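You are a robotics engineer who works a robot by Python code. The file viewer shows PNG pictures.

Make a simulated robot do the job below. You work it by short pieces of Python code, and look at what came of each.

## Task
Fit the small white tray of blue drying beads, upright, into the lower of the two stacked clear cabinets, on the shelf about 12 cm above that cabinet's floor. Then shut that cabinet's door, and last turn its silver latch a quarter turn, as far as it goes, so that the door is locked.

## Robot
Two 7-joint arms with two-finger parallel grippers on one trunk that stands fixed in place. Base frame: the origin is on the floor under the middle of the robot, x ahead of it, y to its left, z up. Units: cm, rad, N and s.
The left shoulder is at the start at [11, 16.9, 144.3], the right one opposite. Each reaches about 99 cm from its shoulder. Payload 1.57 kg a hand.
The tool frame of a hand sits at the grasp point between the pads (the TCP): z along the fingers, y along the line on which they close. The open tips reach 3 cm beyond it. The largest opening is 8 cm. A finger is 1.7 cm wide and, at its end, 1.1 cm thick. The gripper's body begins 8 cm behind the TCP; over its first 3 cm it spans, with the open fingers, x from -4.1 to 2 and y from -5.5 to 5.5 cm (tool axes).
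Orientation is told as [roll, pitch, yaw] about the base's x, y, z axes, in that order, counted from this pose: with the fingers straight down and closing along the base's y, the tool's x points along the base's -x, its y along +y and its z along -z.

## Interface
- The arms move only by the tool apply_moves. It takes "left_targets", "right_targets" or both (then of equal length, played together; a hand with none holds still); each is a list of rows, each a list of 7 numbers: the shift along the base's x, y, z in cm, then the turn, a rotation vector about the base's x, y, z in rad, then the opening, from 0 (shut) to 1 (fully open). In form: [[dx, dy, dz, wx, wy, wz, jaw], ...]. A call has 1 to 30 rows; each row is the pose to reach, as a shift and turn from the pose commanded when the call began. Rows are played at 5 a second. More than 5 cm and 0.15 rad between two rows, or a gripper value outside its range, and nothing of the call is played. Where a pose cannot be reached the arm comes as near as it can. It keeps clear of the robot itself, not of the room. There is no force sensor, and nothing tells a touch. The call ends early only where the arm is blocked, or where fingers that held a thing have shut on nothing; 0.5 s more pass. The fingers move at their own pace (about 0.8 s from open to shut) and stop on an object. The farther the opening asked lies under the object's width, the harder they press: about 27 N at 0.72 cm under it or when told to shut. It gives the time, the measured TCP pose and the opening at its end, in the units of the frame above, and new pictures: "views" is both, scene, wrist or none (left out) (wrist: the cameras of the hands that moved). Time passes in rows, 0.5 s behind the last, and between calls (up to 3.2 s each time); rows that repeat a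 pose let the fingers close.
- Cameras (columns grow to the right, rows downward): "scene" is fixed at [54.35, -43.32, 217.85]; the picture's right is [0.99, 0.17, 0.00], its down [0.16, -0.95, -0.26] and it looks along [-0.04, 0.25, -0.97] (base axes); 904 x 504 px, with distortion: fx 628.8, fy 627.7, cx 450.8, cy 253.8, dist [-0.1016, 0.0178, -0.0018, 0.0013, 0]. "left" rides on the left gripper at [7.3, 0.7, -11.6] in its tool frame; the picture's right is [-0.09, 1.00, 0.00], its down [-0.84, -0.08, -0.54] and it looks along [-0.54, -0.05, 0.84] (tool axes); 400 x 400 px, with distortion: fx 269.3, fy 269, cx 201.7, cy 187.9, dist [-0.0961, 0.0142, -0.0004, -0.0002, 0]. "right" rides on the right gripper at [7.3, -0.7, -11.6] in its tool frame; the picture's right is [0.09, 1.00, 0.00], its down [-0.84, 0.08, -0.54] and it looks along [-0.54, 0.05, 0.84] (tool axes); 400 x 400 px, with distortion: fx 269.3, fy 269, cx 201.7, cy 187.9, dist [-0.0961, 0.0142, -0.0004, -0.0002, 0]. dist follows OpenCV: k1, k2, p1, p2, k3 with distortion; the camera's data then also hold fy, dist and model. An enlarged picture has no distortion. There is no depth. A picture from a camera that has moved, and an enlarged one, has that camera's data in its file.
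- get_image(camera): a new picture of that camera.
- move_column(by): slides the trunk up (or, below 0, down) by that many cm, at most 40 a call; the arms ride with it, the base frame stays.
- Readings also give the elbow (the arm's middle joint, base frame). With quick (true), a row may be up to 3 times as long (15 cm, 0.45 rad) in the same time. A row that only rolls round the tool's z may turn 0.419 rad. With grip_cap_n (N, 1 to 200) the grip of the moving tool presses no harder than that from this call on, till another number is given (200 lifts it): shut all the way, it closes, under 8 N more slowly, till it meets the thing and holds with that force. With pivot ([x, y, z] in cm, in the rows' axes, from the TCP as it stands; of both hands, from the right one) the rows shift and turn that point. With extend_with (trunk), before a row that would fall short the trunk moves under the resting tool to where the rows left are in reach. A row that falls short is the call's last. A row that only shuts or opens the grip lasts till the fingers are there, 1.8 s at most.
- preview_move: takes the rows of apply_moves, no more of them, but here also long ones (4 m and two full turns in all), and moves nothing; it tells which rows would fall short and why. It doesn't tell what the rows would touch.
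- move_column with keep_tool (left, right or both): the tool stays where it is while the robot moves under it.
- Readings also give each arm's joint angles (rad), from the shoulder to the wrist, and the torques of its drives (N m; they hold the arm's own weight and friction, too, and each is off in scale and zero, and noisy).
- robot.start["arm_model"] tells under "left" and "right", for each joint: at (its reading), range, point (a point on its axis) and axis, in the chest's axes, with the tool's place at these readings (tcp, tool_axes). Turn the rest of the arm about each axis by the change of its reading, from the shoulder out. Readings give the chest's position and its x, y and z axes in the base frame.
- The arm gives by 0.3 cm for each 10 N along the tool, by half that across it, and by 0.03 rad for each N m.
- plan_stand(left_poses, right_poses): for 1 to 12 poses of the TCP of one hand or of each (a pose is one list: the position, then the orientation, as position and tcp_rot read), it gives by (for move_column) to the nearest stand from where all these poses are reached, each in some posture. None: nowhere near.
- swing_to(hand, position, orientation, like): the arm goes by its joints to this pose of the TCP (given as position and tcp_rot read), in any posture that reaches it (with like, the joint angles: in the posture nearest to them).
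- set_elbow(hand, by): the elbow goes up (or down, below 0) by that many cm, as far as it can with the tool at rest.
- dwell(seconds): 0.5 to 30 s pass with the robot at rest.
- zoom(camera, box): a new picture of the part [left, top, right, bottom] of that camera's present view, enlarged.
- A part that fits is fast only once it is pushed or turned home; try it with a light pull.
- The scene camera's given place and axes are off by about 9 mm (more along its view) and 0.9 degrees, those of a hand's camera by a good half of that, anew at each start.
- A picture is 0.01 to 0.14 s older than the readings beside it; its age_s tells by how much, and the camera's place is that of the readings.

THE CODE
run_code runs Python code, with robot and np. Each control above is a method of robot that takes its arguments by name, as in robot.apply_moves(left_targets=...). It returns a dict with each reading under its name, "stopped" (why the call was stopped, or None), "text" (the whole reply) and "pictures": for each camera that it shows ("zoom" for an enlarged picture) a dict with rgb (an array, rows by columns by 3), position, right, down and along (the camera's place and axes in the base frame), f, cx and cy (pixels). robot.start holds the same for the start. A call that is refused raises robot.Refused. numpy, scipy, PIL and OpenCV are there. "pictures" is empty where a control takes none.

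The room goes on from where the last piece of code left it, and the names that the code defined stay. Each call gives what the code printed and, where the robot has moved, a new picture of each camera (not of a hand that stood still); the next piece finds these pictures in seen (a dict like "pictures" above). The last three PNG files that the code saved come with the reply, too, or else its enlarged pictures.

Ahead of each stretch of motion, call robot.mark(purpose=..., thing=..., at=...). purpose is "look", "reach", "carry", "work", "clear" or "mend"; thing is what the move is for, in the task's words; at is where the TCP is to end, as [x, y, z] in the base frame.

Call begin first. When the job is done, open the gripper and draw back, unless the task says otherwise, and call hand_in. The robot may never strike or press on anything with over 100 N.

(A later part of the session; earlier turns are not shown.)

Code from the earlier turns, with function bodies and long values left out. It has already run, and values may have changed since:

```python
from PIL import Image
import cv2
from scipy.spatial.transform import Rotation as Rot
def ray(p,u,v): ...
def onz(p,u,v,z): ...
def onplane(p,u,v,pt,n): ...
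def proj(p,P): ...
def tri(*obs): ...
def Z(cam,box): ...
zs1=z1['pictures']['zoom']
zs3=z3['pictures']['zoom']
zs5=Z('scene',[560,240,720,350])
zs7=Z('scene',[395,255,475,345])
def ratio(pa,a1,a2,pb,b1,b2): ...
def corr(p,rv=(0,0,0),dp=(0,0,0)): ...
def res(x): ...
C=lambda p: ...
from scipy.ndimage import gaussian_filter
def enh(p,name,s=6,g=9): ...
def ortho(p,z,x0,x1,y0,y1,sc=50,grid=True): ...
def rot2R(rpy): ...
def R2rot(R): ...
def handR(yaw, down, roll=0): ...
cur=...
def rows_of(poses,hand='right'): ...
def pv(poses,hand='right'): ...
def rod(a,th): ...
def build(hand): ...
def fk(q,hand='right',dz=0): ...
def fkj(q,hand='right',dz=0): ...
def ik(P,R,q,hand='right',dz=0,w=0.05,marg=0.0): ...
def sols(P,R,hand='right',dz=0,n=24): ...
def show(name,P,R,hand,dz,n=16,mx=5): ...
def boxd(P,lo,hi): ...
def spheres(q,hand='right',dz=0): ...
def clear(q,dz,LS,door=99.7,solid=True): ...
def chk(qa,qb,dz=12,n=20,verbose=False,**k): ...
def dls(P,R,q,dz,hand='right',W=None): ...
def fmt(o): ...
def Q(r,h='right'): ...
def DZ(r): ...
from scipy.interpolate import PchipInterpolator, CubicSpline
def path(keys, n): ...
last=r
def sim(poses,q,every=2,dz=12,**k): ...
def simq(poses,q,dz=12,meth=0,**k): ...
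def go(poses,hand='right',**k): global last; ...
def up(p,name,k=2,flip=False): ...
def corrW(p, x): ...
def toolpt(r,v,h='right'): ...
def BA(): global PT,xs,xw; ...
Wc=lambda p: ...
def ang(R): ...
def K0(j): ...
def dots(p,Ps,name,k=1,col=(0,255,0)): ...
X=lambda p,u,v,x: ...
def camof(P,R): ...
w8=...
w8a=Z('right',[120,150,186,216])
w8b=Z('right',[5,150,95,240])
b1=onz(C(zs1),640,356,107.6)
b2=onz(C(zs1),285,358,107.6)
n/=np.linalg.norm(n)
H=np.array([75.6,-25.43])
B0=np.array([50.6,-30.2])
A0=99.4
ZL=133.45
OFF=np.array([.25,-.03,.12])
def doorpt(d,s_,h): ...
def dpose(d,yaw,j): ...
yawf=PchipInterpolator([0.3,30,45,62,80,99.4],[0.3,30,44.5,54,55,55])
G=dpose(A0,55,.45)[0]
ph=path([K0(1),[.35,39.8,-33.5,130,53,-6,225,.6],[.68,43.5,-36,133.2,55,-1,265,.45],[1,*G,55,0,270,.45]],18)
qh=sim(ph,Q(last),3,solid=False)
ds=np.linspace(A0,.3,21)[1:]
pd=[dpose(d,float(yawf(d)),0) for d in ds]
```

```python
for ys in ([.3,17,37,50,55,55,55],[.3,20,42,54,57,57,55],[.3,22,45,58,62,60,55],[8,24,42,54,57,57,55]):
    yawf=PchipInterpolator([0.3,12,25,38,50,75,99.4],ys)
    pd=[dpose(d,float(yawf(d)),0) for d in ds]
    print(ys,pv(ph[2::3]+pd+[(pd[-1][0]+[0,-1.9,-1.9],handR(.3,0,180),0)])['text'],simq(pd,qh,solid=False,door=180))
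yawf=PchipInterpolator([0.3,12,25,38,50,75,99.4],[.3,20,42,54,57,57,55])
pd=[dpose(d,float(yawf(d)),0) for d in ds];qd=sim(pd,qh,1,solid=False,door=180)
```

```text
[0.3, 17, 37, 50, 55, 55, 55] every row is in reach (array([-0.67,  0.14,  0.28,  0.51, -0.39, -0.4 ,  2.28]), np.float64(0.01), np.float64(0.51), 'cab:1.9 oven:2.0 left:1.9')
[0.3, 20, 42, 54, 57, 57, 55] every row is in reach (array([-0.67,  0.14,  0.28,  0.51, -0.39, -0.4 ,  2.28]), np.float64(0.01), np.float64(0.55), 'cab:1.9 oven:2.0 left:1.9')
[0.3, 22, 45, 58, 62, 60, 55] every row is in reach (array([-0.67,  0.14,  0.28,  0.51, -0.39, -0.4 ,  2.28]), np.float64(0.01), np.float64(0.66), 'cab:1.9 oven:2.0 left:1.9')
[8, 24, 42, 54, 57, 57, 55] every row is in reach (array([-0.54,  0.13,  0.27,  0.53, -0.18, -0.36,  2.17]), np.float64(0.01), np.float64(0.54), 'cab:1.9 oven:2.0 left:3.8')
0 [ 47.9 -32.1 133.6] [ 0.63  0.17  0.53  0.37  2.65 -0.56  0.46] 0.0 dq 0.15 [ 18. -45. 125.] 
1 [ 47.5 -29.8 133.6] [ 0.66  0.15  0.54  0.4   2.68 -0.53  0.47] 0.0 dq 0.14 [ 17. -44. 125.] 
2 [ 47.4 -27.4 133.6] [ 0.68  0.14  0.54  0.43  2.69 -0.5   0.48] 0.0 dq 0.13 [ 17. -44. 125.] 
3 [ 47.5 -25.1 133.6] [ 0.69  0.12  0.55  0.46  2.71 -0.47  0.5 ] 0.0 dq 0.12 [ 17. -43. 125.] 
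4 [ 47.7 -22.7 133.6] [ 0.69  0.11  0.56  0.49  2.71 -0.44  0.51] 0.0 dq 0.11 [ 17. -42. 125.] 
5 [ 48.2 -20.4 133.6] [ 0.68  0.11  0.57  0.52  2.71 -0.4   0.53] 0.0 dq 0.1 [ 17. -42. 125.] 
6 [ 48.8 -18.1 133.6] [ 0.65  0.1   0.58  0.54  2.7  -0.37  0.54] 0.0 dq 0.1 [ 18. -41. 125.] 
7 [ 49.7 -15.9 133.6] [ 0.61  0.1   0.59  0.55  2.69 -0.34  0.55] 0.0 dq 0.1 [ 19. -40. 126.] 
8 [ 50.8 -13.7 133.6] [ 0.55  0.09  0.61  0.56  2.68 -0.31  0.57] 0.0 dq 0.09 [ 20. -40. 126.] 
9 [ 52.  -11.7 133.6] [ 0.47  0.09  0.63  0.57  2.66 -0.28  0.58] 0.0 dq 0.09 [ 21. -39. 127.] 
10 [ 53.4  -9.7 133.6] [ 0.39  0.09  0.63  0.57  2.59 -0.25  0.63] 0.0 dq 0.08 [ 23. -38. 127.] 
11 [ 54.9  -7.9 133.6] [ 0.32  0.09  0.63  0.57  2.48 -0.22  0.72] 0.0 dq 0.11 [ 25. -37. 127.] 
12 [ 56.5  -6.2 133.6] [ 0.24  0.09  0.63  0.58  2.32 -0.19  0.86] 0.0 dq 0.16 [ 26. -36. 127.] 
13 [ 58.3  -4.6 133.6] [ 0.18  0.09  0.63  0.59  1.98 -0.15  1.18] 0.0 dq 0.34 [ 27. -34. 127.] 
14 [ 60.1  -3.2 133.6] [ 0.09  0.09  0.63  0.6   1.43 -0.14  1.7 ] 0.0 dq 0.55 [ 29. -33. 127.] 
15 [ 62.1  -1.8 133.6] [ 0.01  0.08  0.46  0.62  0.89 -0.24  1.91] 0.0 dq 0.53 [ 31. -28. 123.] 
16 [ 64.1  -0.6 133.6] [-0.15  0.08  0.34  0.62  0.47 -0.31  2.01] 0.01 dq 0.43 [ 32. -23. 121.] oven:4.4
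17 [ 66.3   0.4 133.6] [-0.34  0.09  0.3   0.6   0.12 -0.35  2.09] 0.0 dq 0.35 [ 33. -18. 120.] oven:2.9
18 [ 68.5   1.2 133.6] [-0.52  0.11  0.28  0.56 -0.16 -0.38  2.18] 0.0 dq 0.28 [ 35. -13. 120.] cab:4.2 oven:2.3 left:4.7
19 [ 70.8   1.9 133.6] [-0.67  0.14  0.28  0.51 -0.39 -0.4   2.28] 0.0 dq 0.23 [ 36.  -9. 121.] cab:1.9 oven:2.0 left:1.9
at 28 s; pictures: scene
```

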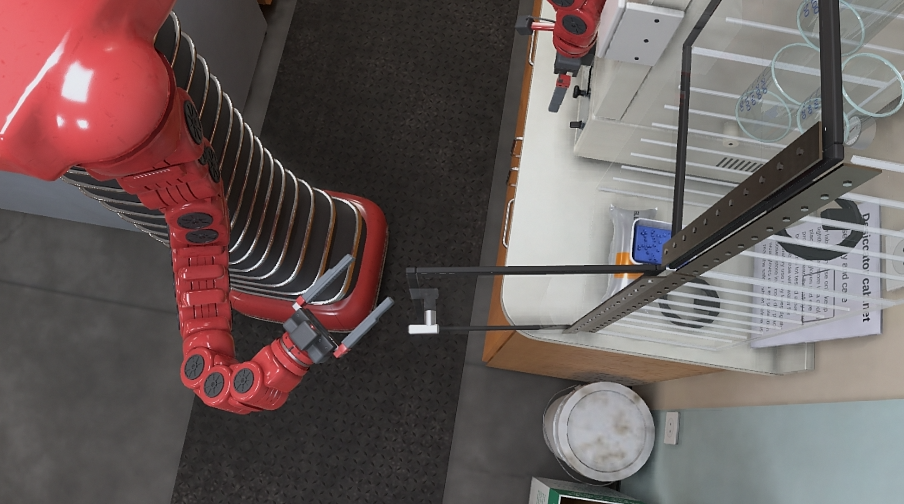

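```python
t=pv(ph)['text'];print(t)
if t.startswith('every'): r9=go(ph)
w9=Z('right',[110,80,290,260]);up(w9,'a.png');s9=Z('scene',[395,275,475,365]);up(s9,'b.png',1)
```

```text
every row is in reach
t: 33.1
left_position: [65.44, 16.77, 118.91]
left_elbow: [46.78, 22.96, 145.92]
right_position: [48.15, -34.54, 133.62]
right_tcp_rot: [1.575, 0.0, -0.609]
right_grip_width: 3.48
right_joint angles: [0.719, 0.197, 0.435, 0.351, 2.491, -0.597, 0.49]
right_joint torques: [-0.23, 9.32, 2.93, 0.26, 1.79, 0.15, 0.12]
right_elbow: [19.02, -45.72, 123.86]
right joints allow a turn about the tool's z of: [2.618, -3.665]
chest position: [0.35, -0.08, 148.2]
err [-0.27 -0.09  0.05] [ 0.003 -0.002  0.002]
at 33 s; pictures: scene, right, a.png, b.png
```

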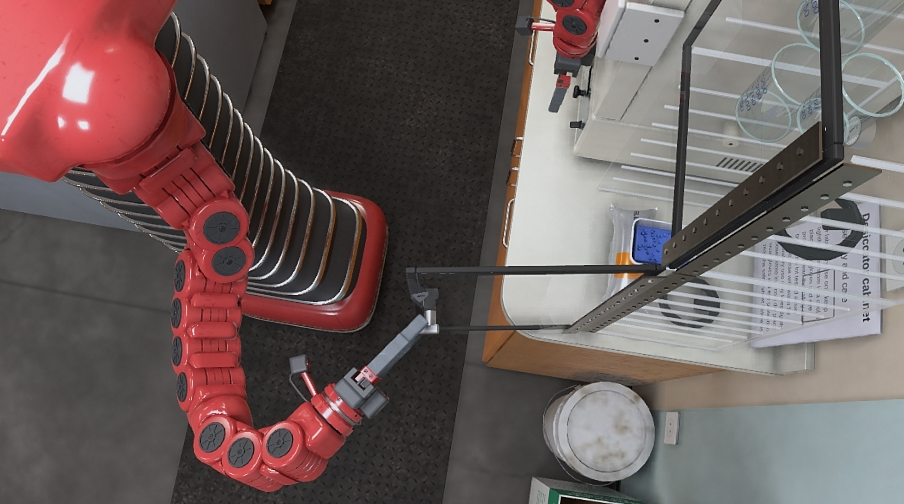

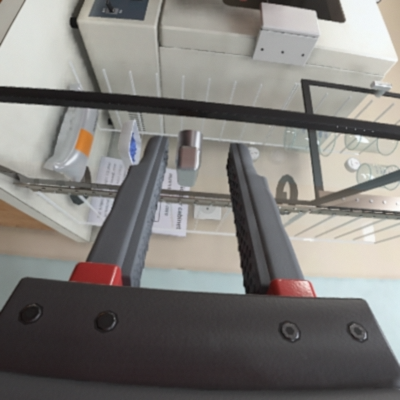

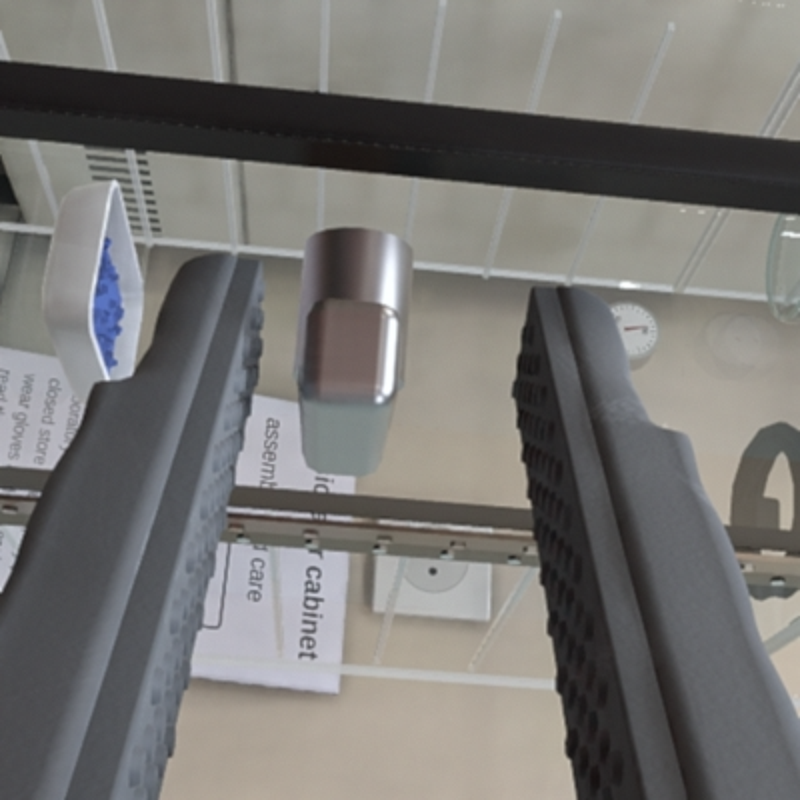

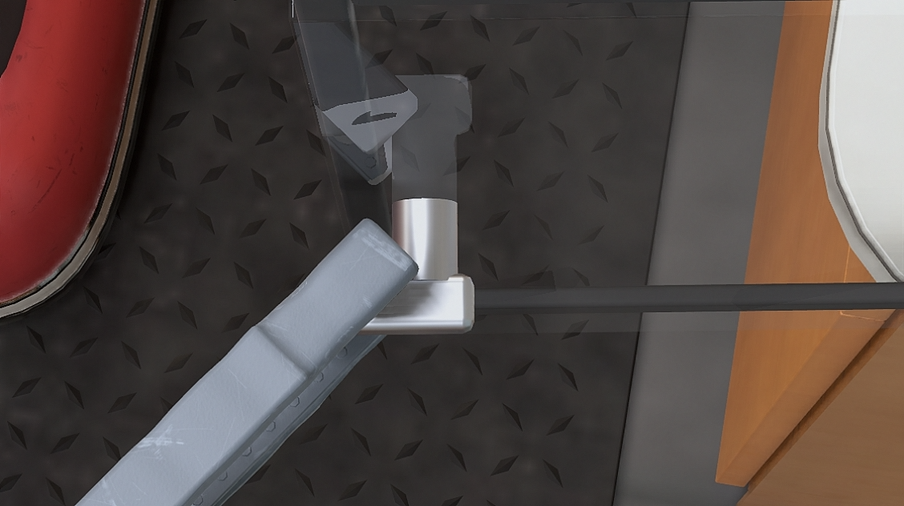

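```python
e,res_=tri((Wc(w9),349/2,351/2),(C(zs7),305,420));print('lever end',e,res_)
print('shaft base',tri((Wc(w9),358/2,229/2),(C(zs7),393,316)))
m1=onplane(Wc(w9),262/2,259/2,toolpt(r9,[0,0,3]),rot2R(r9['right_tcp_rot'])[:,2]);m2=onplane(Wc(w9),532/2,287/2,toolpt(r9,[0,0,3]),rot2R(r9['right_tcp_rot'])[:,2]);print(m1,m2,(m1+m2)/2)
dzl=e[2]-(m1[2]+m2[2])/2;print(dzl)
ZL=133.45+dzl
def dpose(d,yaw,j):
    R=handR(yaw,0,270);return (doorpt(d,2.0,2.55)-1.85*R[:,2]+OFF,R,j)
if -.8<dzl<-.2:
    r10=go([dpose(A0,55,.35),dpose(A0,55,.25),dpose(A0,55,0)],grip_cap_n=9)
    w10=Z('right',[110,80,290,260]);up(w10,'a.png');s10=Z('scene',[395,275,475,365]);up(s10,'b.png',1)
```

```text
lever end [ 48.16 -33.25 132.98] [0.01, 0.01]
shaft base (array([ 49.82, -30.38, 132.97]), [0.02, 0.02])
[ 49.0425346  -31.49517422 131.72306355] [ 49.08630535 -31.54450507 135.39202858] [ 49.06441997 -31.51983964 133.55754606]
-0.5775460619766193
t: 34.9
left_position: [65.41, 16.79, 118.92]
left_elbow: [46.78, 22.96, 145.92]
right_position: [48.09, -34.52, 132.93]
right_tcp_rot: [1.578, 0.001, -0.608]
right_grip_width: 1.43
right_joint angles: [0.723, 0.194, 0.431, 0.349, 2.485, -0.6, 0.48]
right_joint torques: [-0.3, 7.01, 3.39, 0.57, 1.09, -0.53, 0.05]
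right_elbow: [18.96, -45.66, 123.29]
right joints allow a turn about the tool's z of: [2.618, -3.665]
chest position: [0.3, -0.07, 148.2]
err [-0.14  0.07 -0.06] [ 0.006 -0.003  0.003]
at 35 s; pictures: scene, right, a.png, b.png
```

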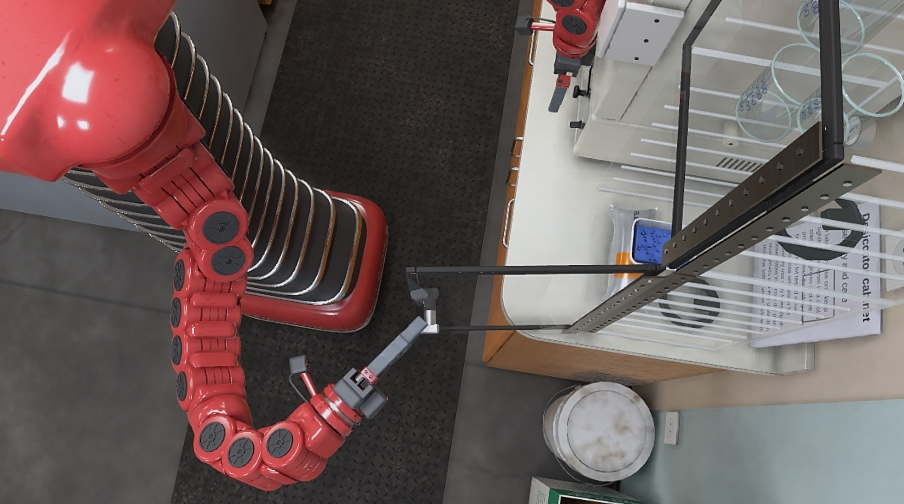

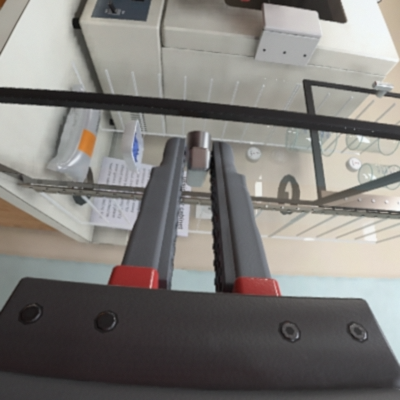

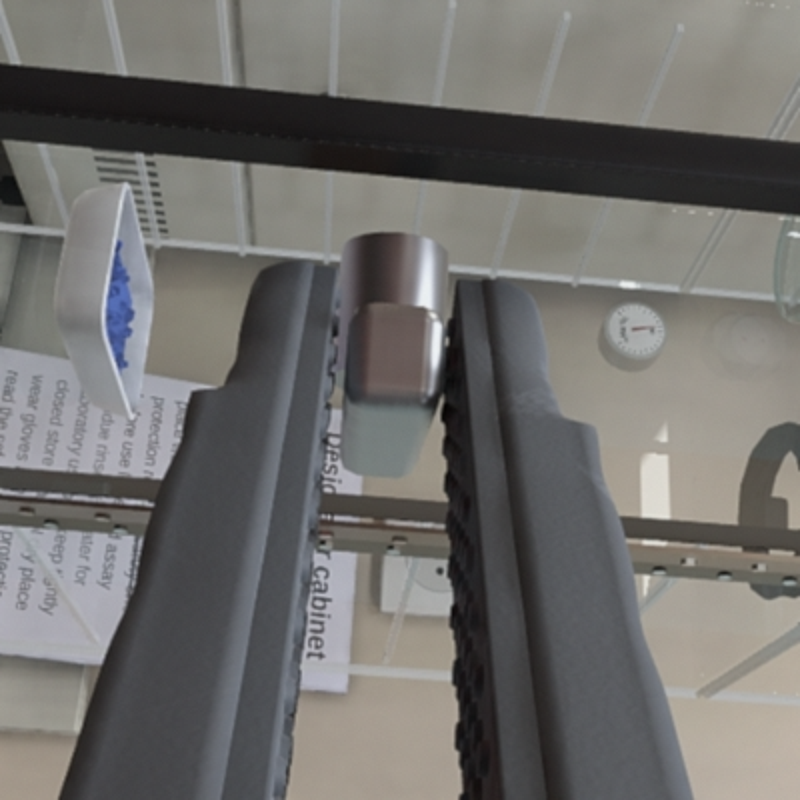

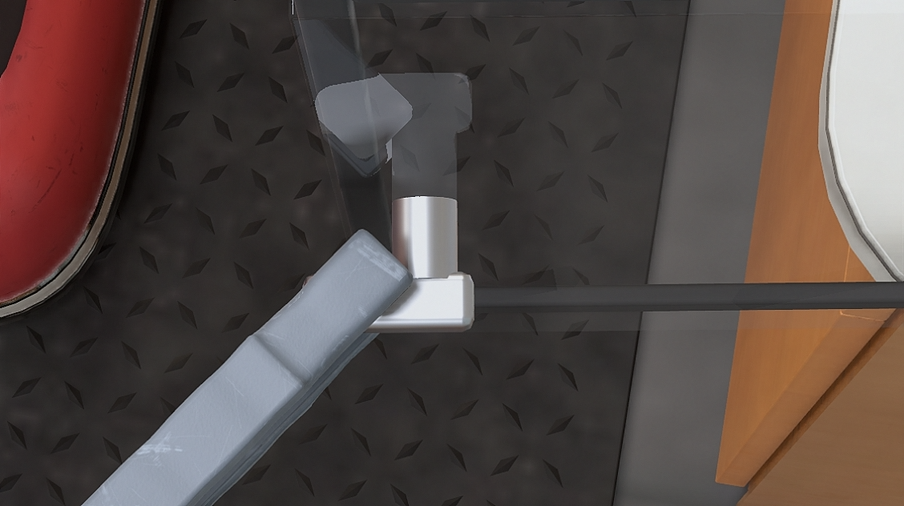

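```python
yawf=PchipInterpolator([0.3,12,25,38,50,75,99.4],[.3,18,38,51,55.5,56,55])
df=PchipInterpolator([0,.07,.5,.93,1],[A0,A0-4,47,7.5,5])
pd=[dpose(float(d),float(yawf(d)),0) for d in df(np.linspace(0,1,31)[1:])]
t=pv(pd)['text'];print(t,simq(pd,Q(last),solid=False,door=180))
if t.startswith('every'):
    robot.mark(purpose='work',thing="the lower cabinet's door",at=[70.5,2,132.9])
    r11=go(pd)
    w11=Z('right',[110,80,290,260]);up(w11,'a.png');s11=Z('scene',[580,90,700,200]);up(s11,'b.png',1);s11b=Z('scene',[630,20,730,130]);up(s11b,'c.png',1)
```

```text
every row is in reach (array([-0.54,  0.1 ,  0.25,  0.56, -0.23, -0.38,  2.16]), np.float64(0.01), np.float64(0.41), 'cab:4.3 oven:2.3 left:4.2')
t: 41.3
left_position: [65.61, 16.83, 118.92]
left_elbow: [46.78, 22.96, 145.92]
right_position: [68.18, 1.45, 132.93]
right_tcp_rot: [1.577, -0.001, -1.44]
right_grip_width: 1.2
right_joint angles: [-0.532, 0.099, 0.227, 0.559, -0.265, -0.37, 2.133]
right_joint torques: [-2.57, 9.07, 1.4, 4.41, -0.17, 2.17, 0.1]
right_elbow: [33.36, -12.02, 118.86]
right joints allow a turn about the tool's z of: [2.269, -5.585]
chest position: [0.45, -0.01, 148.22]
err [-0.28  0.09 -0.06] [-0.    -0.006  0.002]
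at 41 s; pictures: scene, right, a.png, b.png, c.png
```

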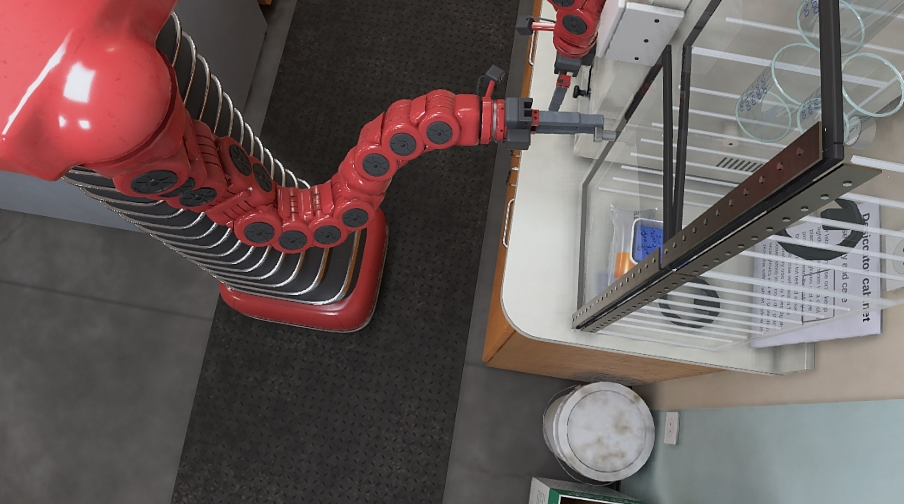

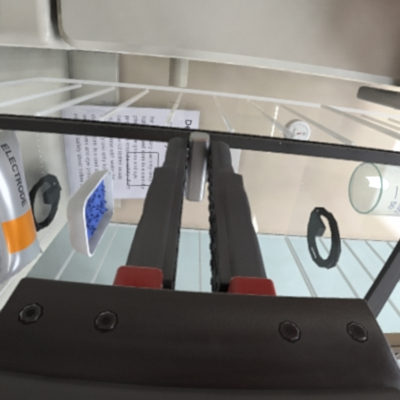

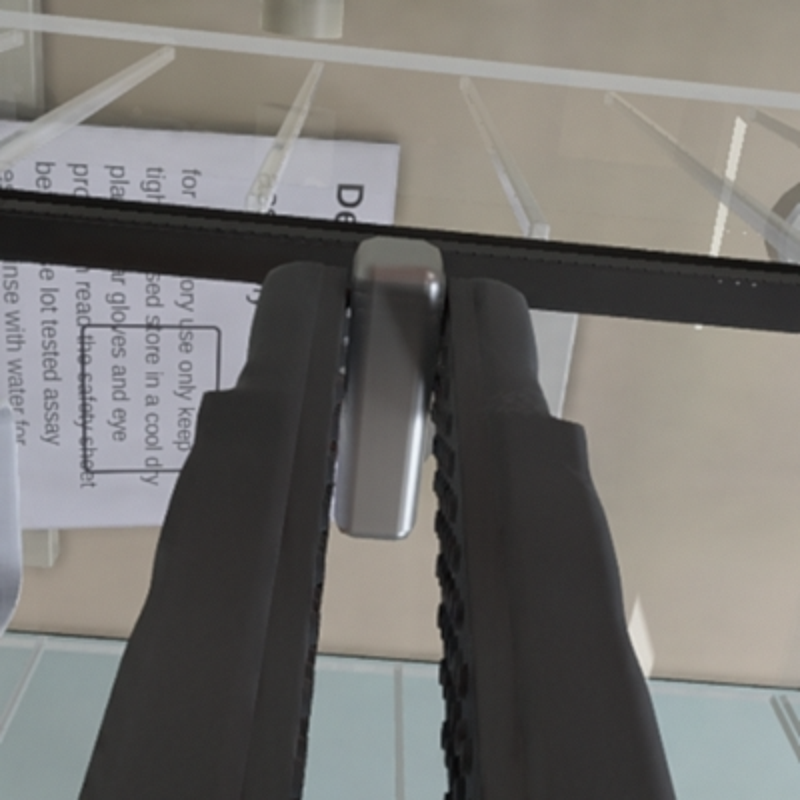

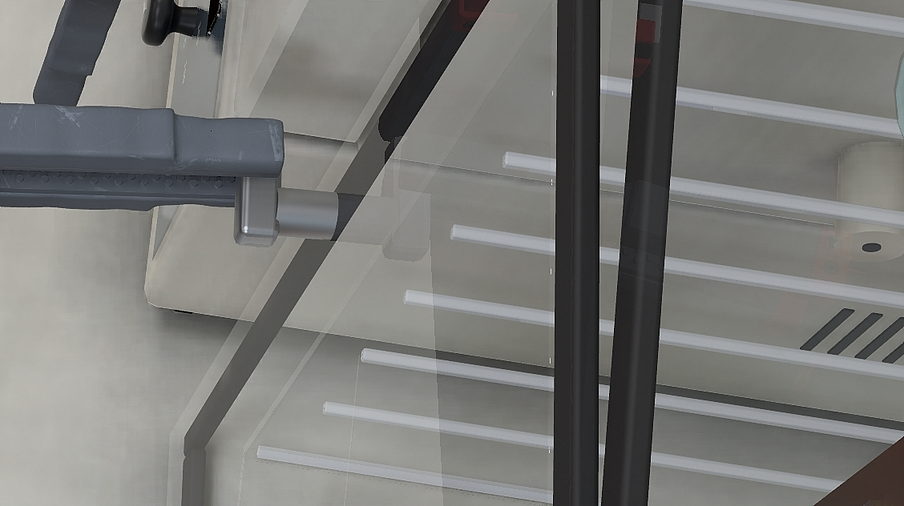

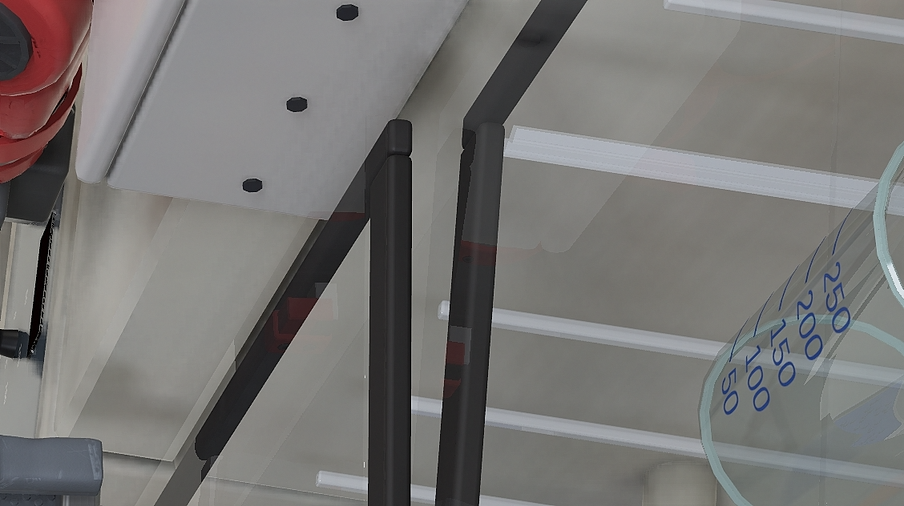

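```python
def edge(p,rows,u0,u1,side):
    a=gaussian_filter(p['rgb'].astype(float).mean(2),.8);out=[]
    for v in rows:
        dark=np.where(a[v,u0:u1]<85)[0]
        if len(dark):out.append((u0+(dark[0] if side=='l' else dark[-1]),v))
    return out
def lineang(p,uv,z):
    P=np.array([onz(C(p),u,v,z) for u,v in uv]);k=np.polyfit(P[:,1],P[:,0],1);return round(np.degrees(np.arctan(-k[0])),2),round(k[1],2)
print('lower inner edge',lineang(s11,edge(s11,range(10,400,10),540,604,'r'),154.2),'lower outer',lineang(s11,edge(s11,range(10,490,10),540,604,'l'),153.8))
print('upper inner edge',lineang(s11,edge(s11,range(10,490,10),604,720,'r'),155.5),'upper outer',lineang(s11,edge(s11,range(10,400,10),604,720,'l'),155))
for z in(132.95,): print([onz(C(s11),u,v,z).round(2) for u,v in[(338,217),(280,211),(338,194),(336,240)]])
print('tip corners top finger',onz(C(s11),283,121,134.6).round(2),onz(C(s11),282,176,133.55).round(2),'model',toolpt(r11,[.85,1.7,3]).round(2),toolpt(r11,[-.85,.6,3]).round(2))
print('lever ends wrist',tri((Wc(w11),377/2,536/2),(C(s11),238,238)))
```

```text
lower inner edge (np.float64(3.81), np.float64(74.55)) lower outer (np.float64(3.56), np.float64(73.65))
upper inner edge (np.float64(0.8), np.float64(76.32)) upper outer (np.float64(-0.23), np.float64(75.55))
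[array([ 7.3480e+01, -7.0000e-02,  1.3295e+02]), array([ 71.57,  -0.16, 132.95]), array([ 73.41,   0.75, 132.95]), array([ 73.49,  -0.9 , 132.95])]
tip corners top finger [ 71.04   2.19 134.6 ] [ 71.4    0.79 133.55] model [ 71.03   2.68 134.65] [ 71.26   1.   133.55]
lever ends wrist (array([ 70.4 ,  -1.15, 133.  ]), [0.22, 0.22])
at 41 s; pictures: none, as the robot has not moved
```

```python
pd=[dpose(d,max(.3,float(yawf(max(d,.3)))),0) for d in (3.8,2.6,1.6,.9,.45,.15)]
t=pv(pd)['text'];print(t)
if t.startswith('every'):
    r12=go(pd)
    w12=Z('right',[110,80,290,260]);up(w12,'a.png');s12=Z('scene',[580,90,700,200]);up(s12,'b.png',1);s12b=Z('scene',[630,20,730,130]);up(s12b,'c.png',1)
```

```text
every row is in reach
t: 42.7
left_position: [65.3, 16.86, 118.98]
left_elbow: [46.83, 22.97, 145.95]
right_position: [70.09, 1.96, 133.05]
right_tcp_rot: [1.572, -0.002, -1.569]
right_grip_width: 1.2
right_joint angles: [-0.651, 0.131, 0.215, 0.511, -0.482, -0.382, 2.218]
right_joint torques: [-0.34, 12.24, 2.69, -1.99, -0.59, 0.92, 0.06]
right_elbow: [34.08, -8.14, 119.55]
right joints allow a turn about the tool's z of: [1.745, -5.76]
chest position: [0.09, -0.03, 148.16]
err [-0.67 -0.01  0.06] [-0.002 -0.001 -0.003]
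at 43 s; pictures: scene, right, a.png, b.png, c.png
```

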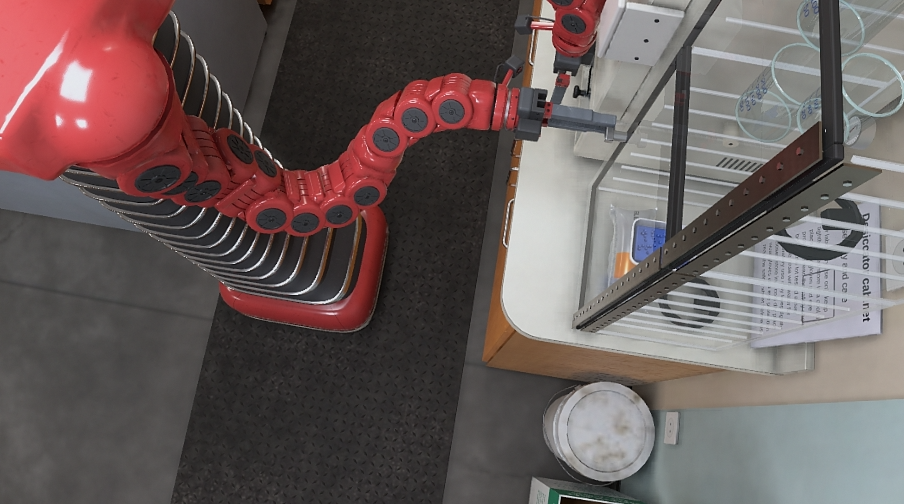

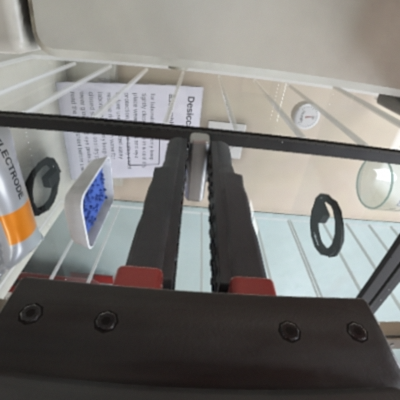

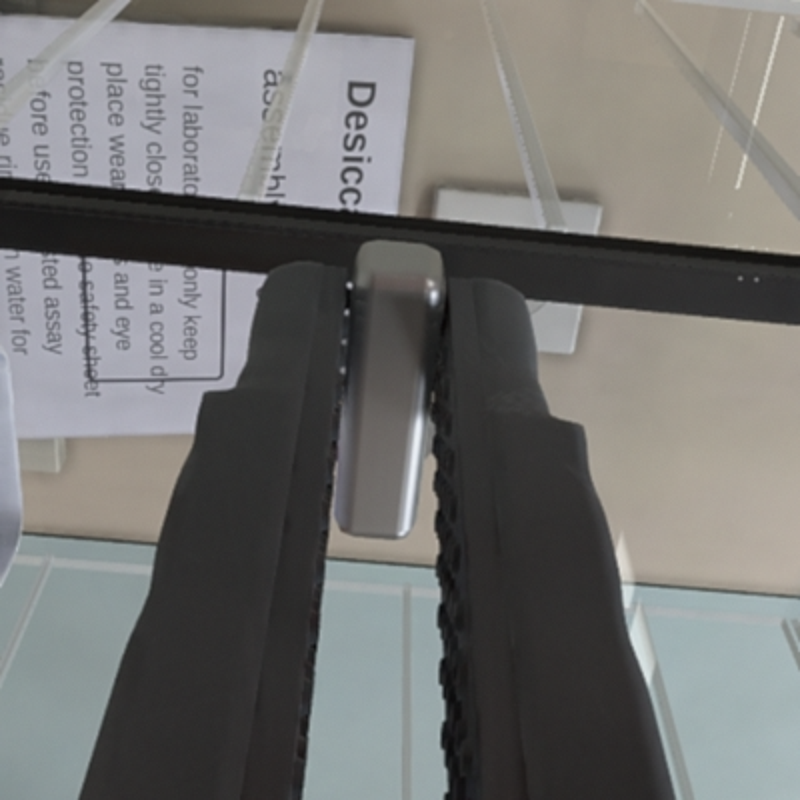

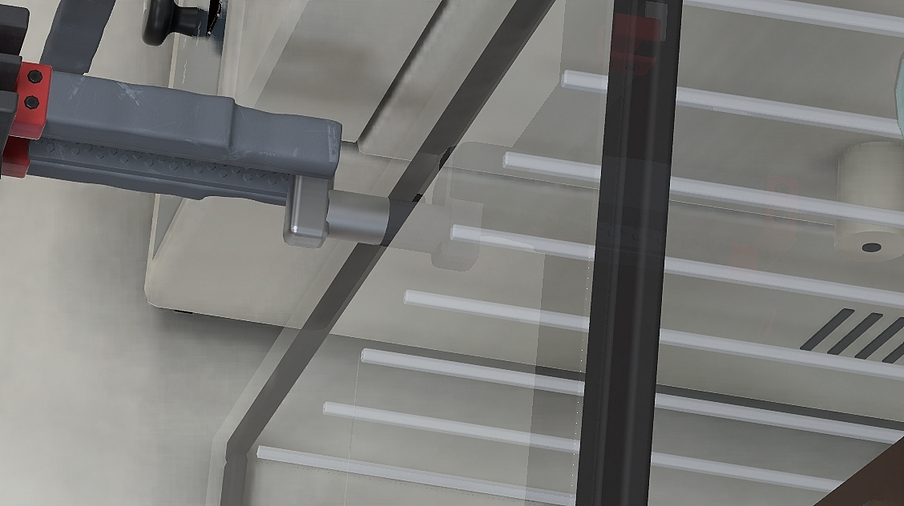

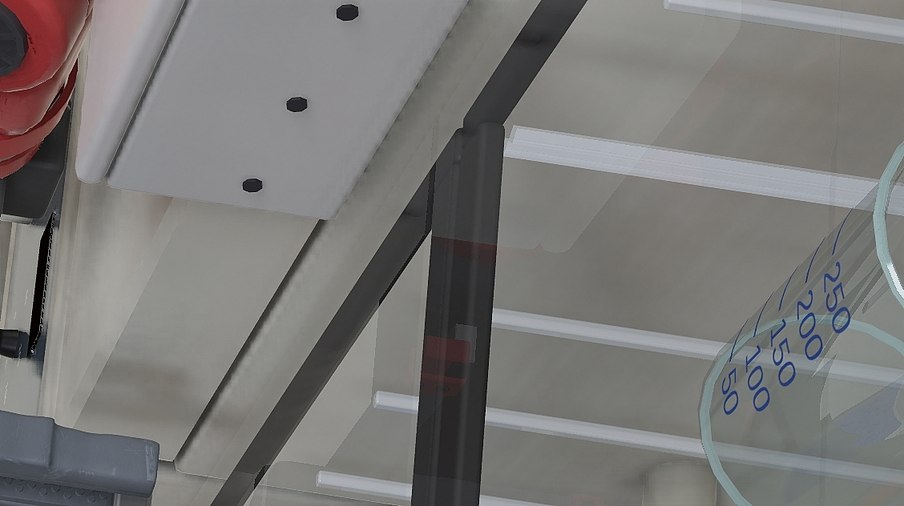

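```python
a=X(w12,396,281,71.95);b=X(w12,376,538,71.95);print('lever ends',a,b,'shaft y',b[1]+(a[1]-b[1])*48/170)
sh=onz(C(s12),388,223,132.95);ft=onz(C(s12),334,179,133.65);fm=toolpt(r12,[-.85,.6,3]);print('scene shaft',sh.round(2),'finger',ft.round(2),fm.round(2))
yA=np.mean([b[1]+(a[1]-b[1])*48/170, sh[1]+fm[1]-ft[1]]);print('axis y',yA)
Pc,Rc=cur['right'];ax=Rc[:,2]
AX=np.array([Pc[0],yA-.04,Pc[2]])
def tpose(th,j=0,back=0):
    M=Rot.from_rotvec(-np.radians(th)*ax).as_matrix();return (AX+M@(Pc-AX)-back*ax,M@Rc,j)
pt=[tpose(th) for th in (1.5,5,10,16,22,28,34,40,46,52,58,64,70,76,81,85,88,90.5,92.5)]
t=pv(pt)['text'];print(t,simq(pt,Q(last),solid=False,door=180))
if t.startswith('every') and abs(yA)<.5:
    robot.mark(purpose='work',thing='silver latch',at=[float(v) for v in pt[-1][0].round(1)])
    r13=go(pt,grip_cap_n=20)
    w13=Z('right',[110,80,290,260]);up(w13,'a.png');s13=Z('scene',[580,90,700,200]);up(s13,'b.png',1)
```

```text
lever ends [ 71.95   3.28 132.91] [ 71.95  -0.69 132.98] shaft y 0.4309411764705884
scene shaft [ 7.5130e+01 -2.0000e-02  1.3295e+02] finger [ 73.08   0.9  133.65] [ 73.09   1.12 133.66]
axis y 0.3140177014393174
every row is in reach (array([-0.82,  0.08,  0.63,  0.49, -0.07, -0.41,  1.16]), np.float64(0.01), np.float64(0.09), 'cab:1.9 oven:-1.3 left:1.6')
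t: 47.1
left_position: [65.32, 16.84, 118.97]
left_elbow: [46.89, 23.03, 146.06]
right_position: [70.24, 0.28, 131.24]
right_tcp_rot: [-1.579, -1.542, 1.583]
right_grip_width: 1.23
right_joint angles: [-0.742, 0.093, 0.496, 0.504, -0.213, -0.403, 1.011]
right_joint torques: [0.19, 12.97, 5.29, -1.95, -1.75, 1.08, -0.3]
right_elbow: [35.2, -14.4, 121.94]
right joints allow a turn about the tool's z of: [3.491, -4.189]
chest position: [0.11, -0.05, 148.2]
err [-0.52  0.08 -0.06] [ 0.015 -0.    -0.001]
at 47 s; pictures: scene, right, a.png, b.png
```

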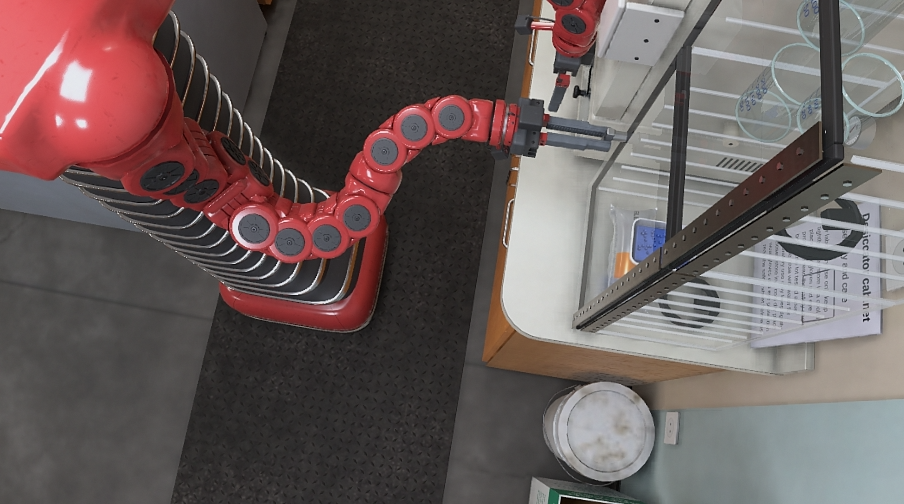

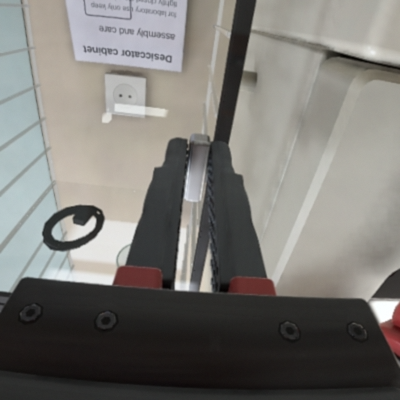

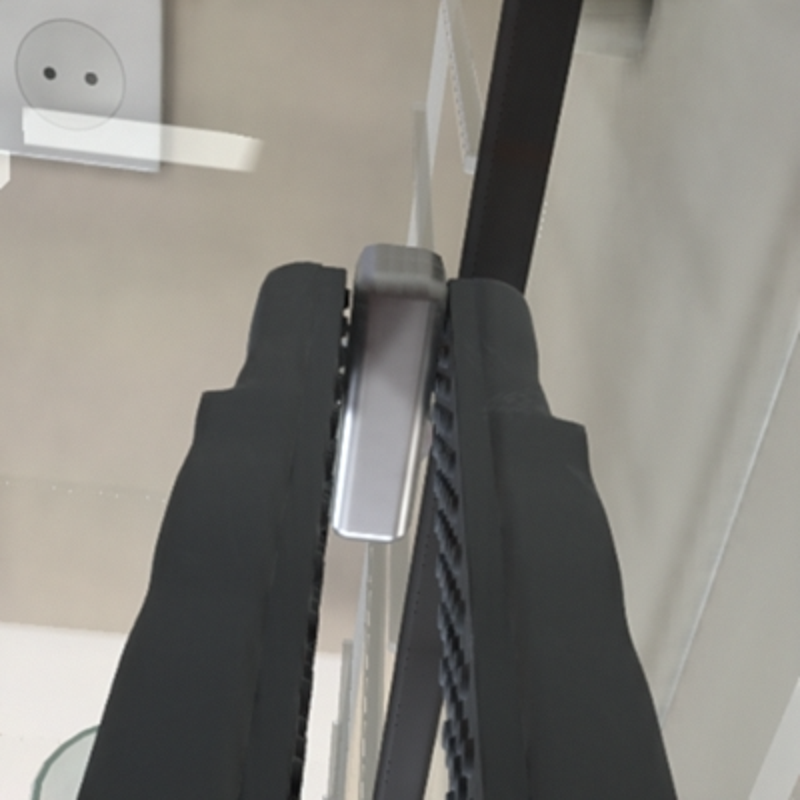

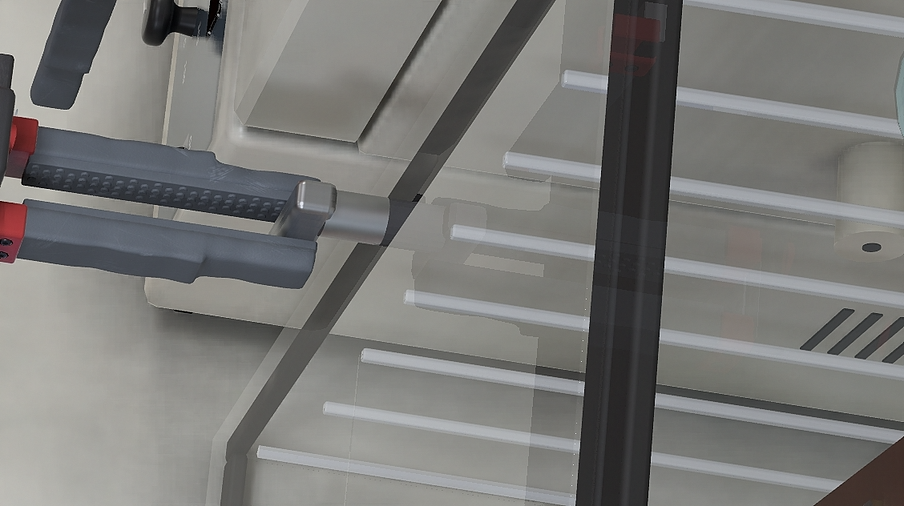

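```python
w13b=Z('right',[158,128,238,208]);up(w13b,'a.png')
a=X(w13,402,289,72.0);b=X(w13,370,540,72.0);print(a,b,np.degrees(np.arctan2(a[1]-b[1],b[2]-a[2])))
a=X(w12,396,281,71.95);b=X(w12,376,538,71.95);print('before',np.degrees(np.arctan2(a[2]-b[2],a[1]-b[1])))
g=[X(w13,u,v,75.6) for u,v in[(503,2),(461,270),(373,798)]];print(g,np.degrees(np.arctan2(g[0][1]-g[2][1],g[2][2]-g[0][2])))
def front(p,x,y0,y1,z0,z1,sc=120):
    Y,Zz=np.meshgrid(np.arange(y1,y0,-1/sc),np.arange(z1,z0,-1/sc));uv=proj(p,np.stack([np.full(Y.size,x),Y.ravel(),Zz.ravel()],1)).astype(np.float32)
    im=cv2.remap(p['rgb'],uv[:,0].reshape(Y.shape),uv[:,1].reshape(Y.shape),cv2.INTER_CUBIC).copy();im[::8,::30]=(0,255,0);return im
Image.fromarray(front(Wc(w13b),72.05,-2,3,129.5,135)).save('b.png')
```

```text
[ 72.     0.3  130.22] [ 72.     0.32 134.15] -0.29157905799254297
before -1.0101483642719296
[array([ 75.6 ,   1.36, 127.35]), array([ 75.6 ,   1.38, 131.36]), array([ 75.6 ,   1.32, 143.55])] 0.14147077302820094
at 47 s; pictures: a.png, b.png
```

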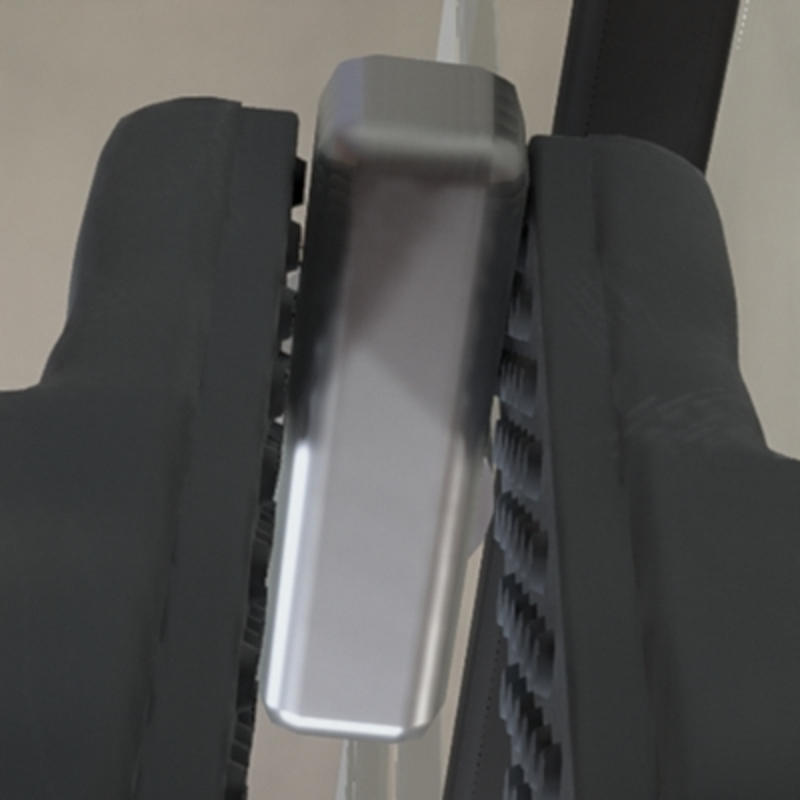

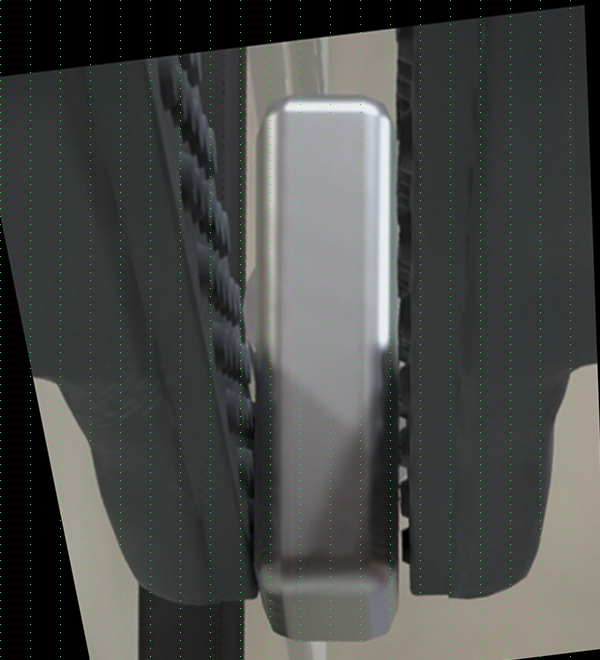

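```python
robot.mark(purpose='work',thing="the lower cabinet's locked door (light pull)",at=[70.0,0.3,131.2])
r14=go([tpose(92,0,.2),tpose(91.5,0,.4),tpose(91.2,0,.6)])
s14=Z('scene',[580,90,700,200]);up(s14,'b.png',1)
for p in (s12,s13,s14): print(edge(p,[100,200,300,450],560,700,'l'))
w14=Z('right',[158,128,238,208]);Image.fromarray(front(Wc(w14),72.05,-2,3,129.5,135)).save('a.png')
```

```text
t: 48.0
left_position: [65.39, 16.85, 118.92]
left_elbow: [46.83, 22.86, 146.19]
right_position: [69.96, 0.35, 131.25]
right_tcp_rot: [-1.655, -1.557, 1.663]
right_grip_width: 1.2
right_joint angles: [-0.73, 0.091, 0.49, 0.511, -0.218, -0.407, 1.018]
right_joint torques: [-1.71, 5.83, 2.8, 1.75, -1.05, 0.61, -0.2]
right_elbow: [35.35, -14.67, 122.14]
right joints allow a turn about the tool's z of: [3.491, -4.189]
chest position: [0.46, -0.01, 148.32]
err [-0.2   0.11 -0.05] [ 0.007 -0.001  0.003]
[(np.int64(607), 100), (np.int64(599), 200), (np.int64(591), 300), (np.int64(580), 450)]
[(np.int64(607), 100), (np.int64(599), 200), (np.int64(591), 300), (np.int64(580), 450)]
[(np.int64(601), 100), (np.int64(594), 200), (np.int64(587), 300), (np.int64(577), 450)]
at 48 s; pictures: scene, right, b.png, a.png
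```

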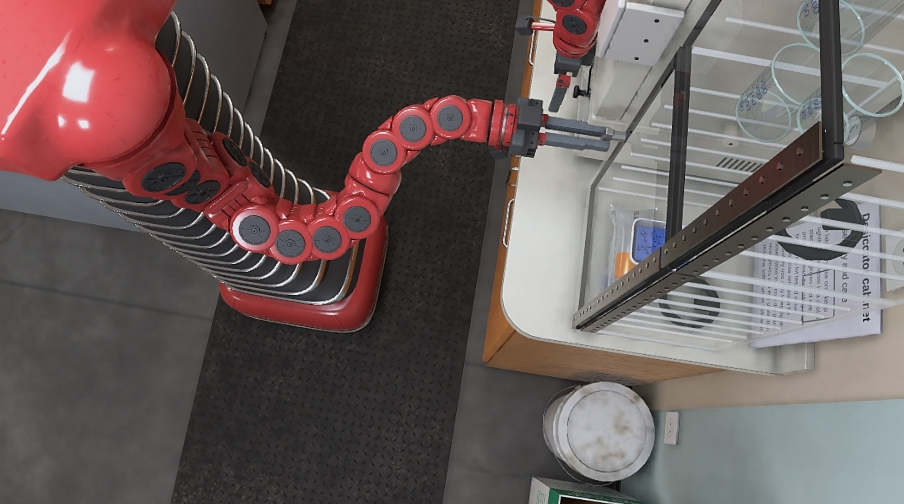

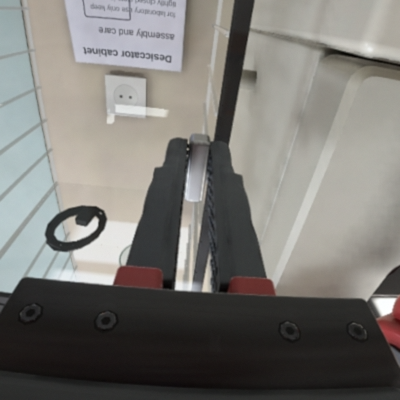

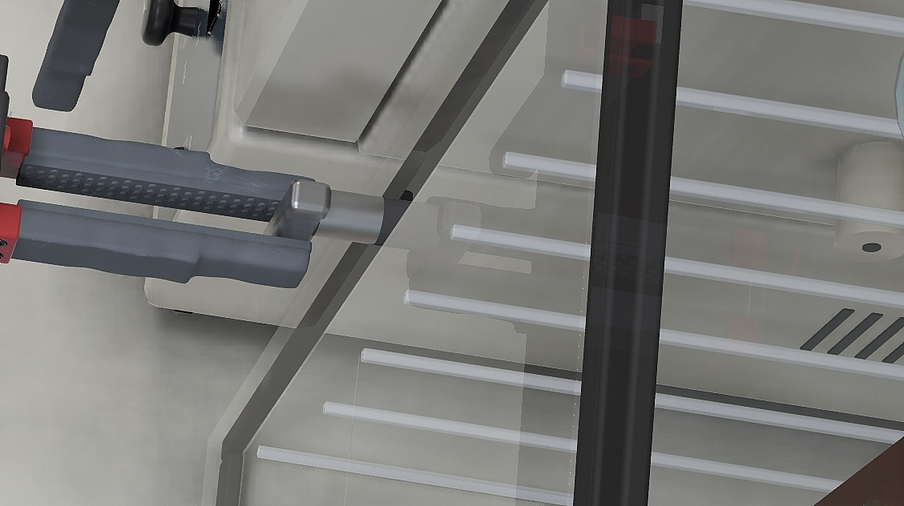

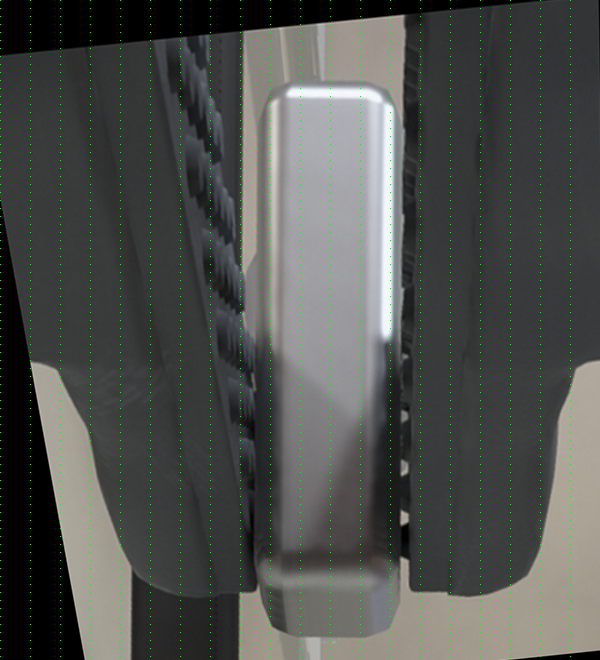

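```python
r15=go([tpose(91.2,0,.8),tpose(91.2,0,1.0)])
s15=Z('scene',[580,90,700,200]);up(s15,'b.png',1)
for p in (s13,s14,s15): print([int(u) for u,v in edge(p,[20,100,200,300,450],560,700,'l')])
```

```text
t: 48.8
left_position: [65.57, 17.03, 118.98]
left_elbow: [46.83, 22.86, 146.19]
right_position: [69.8, 0.23, 131.31]
right_tcp_rot: [-1.573, -1.56, 1.585]
right_grip_width: 1.19
right_joint angles: [-0.717, 0.089, 0.49, 0.517, -0.211, -0.408, 1.016]
right_joint torques: [-2.7, 2.11, 1.79, 1.73, -0.53, 0.32, -0.17]
right_elbow: [34.93, -14.7, 121.73]
right joints allow a turn about the tool's z of: [3.491, -4.189]
chest position: [0.52, -0.12, 148.36]
err [ 0.04 -0.    0.01] [0.01  0.    0.007]
[613, 607, 599, 591, 580]
[607, 601, 594, 587, 577]
[601, 596, 590, 583, 574]
at 49 s; pictures: scene, right, b.png
```

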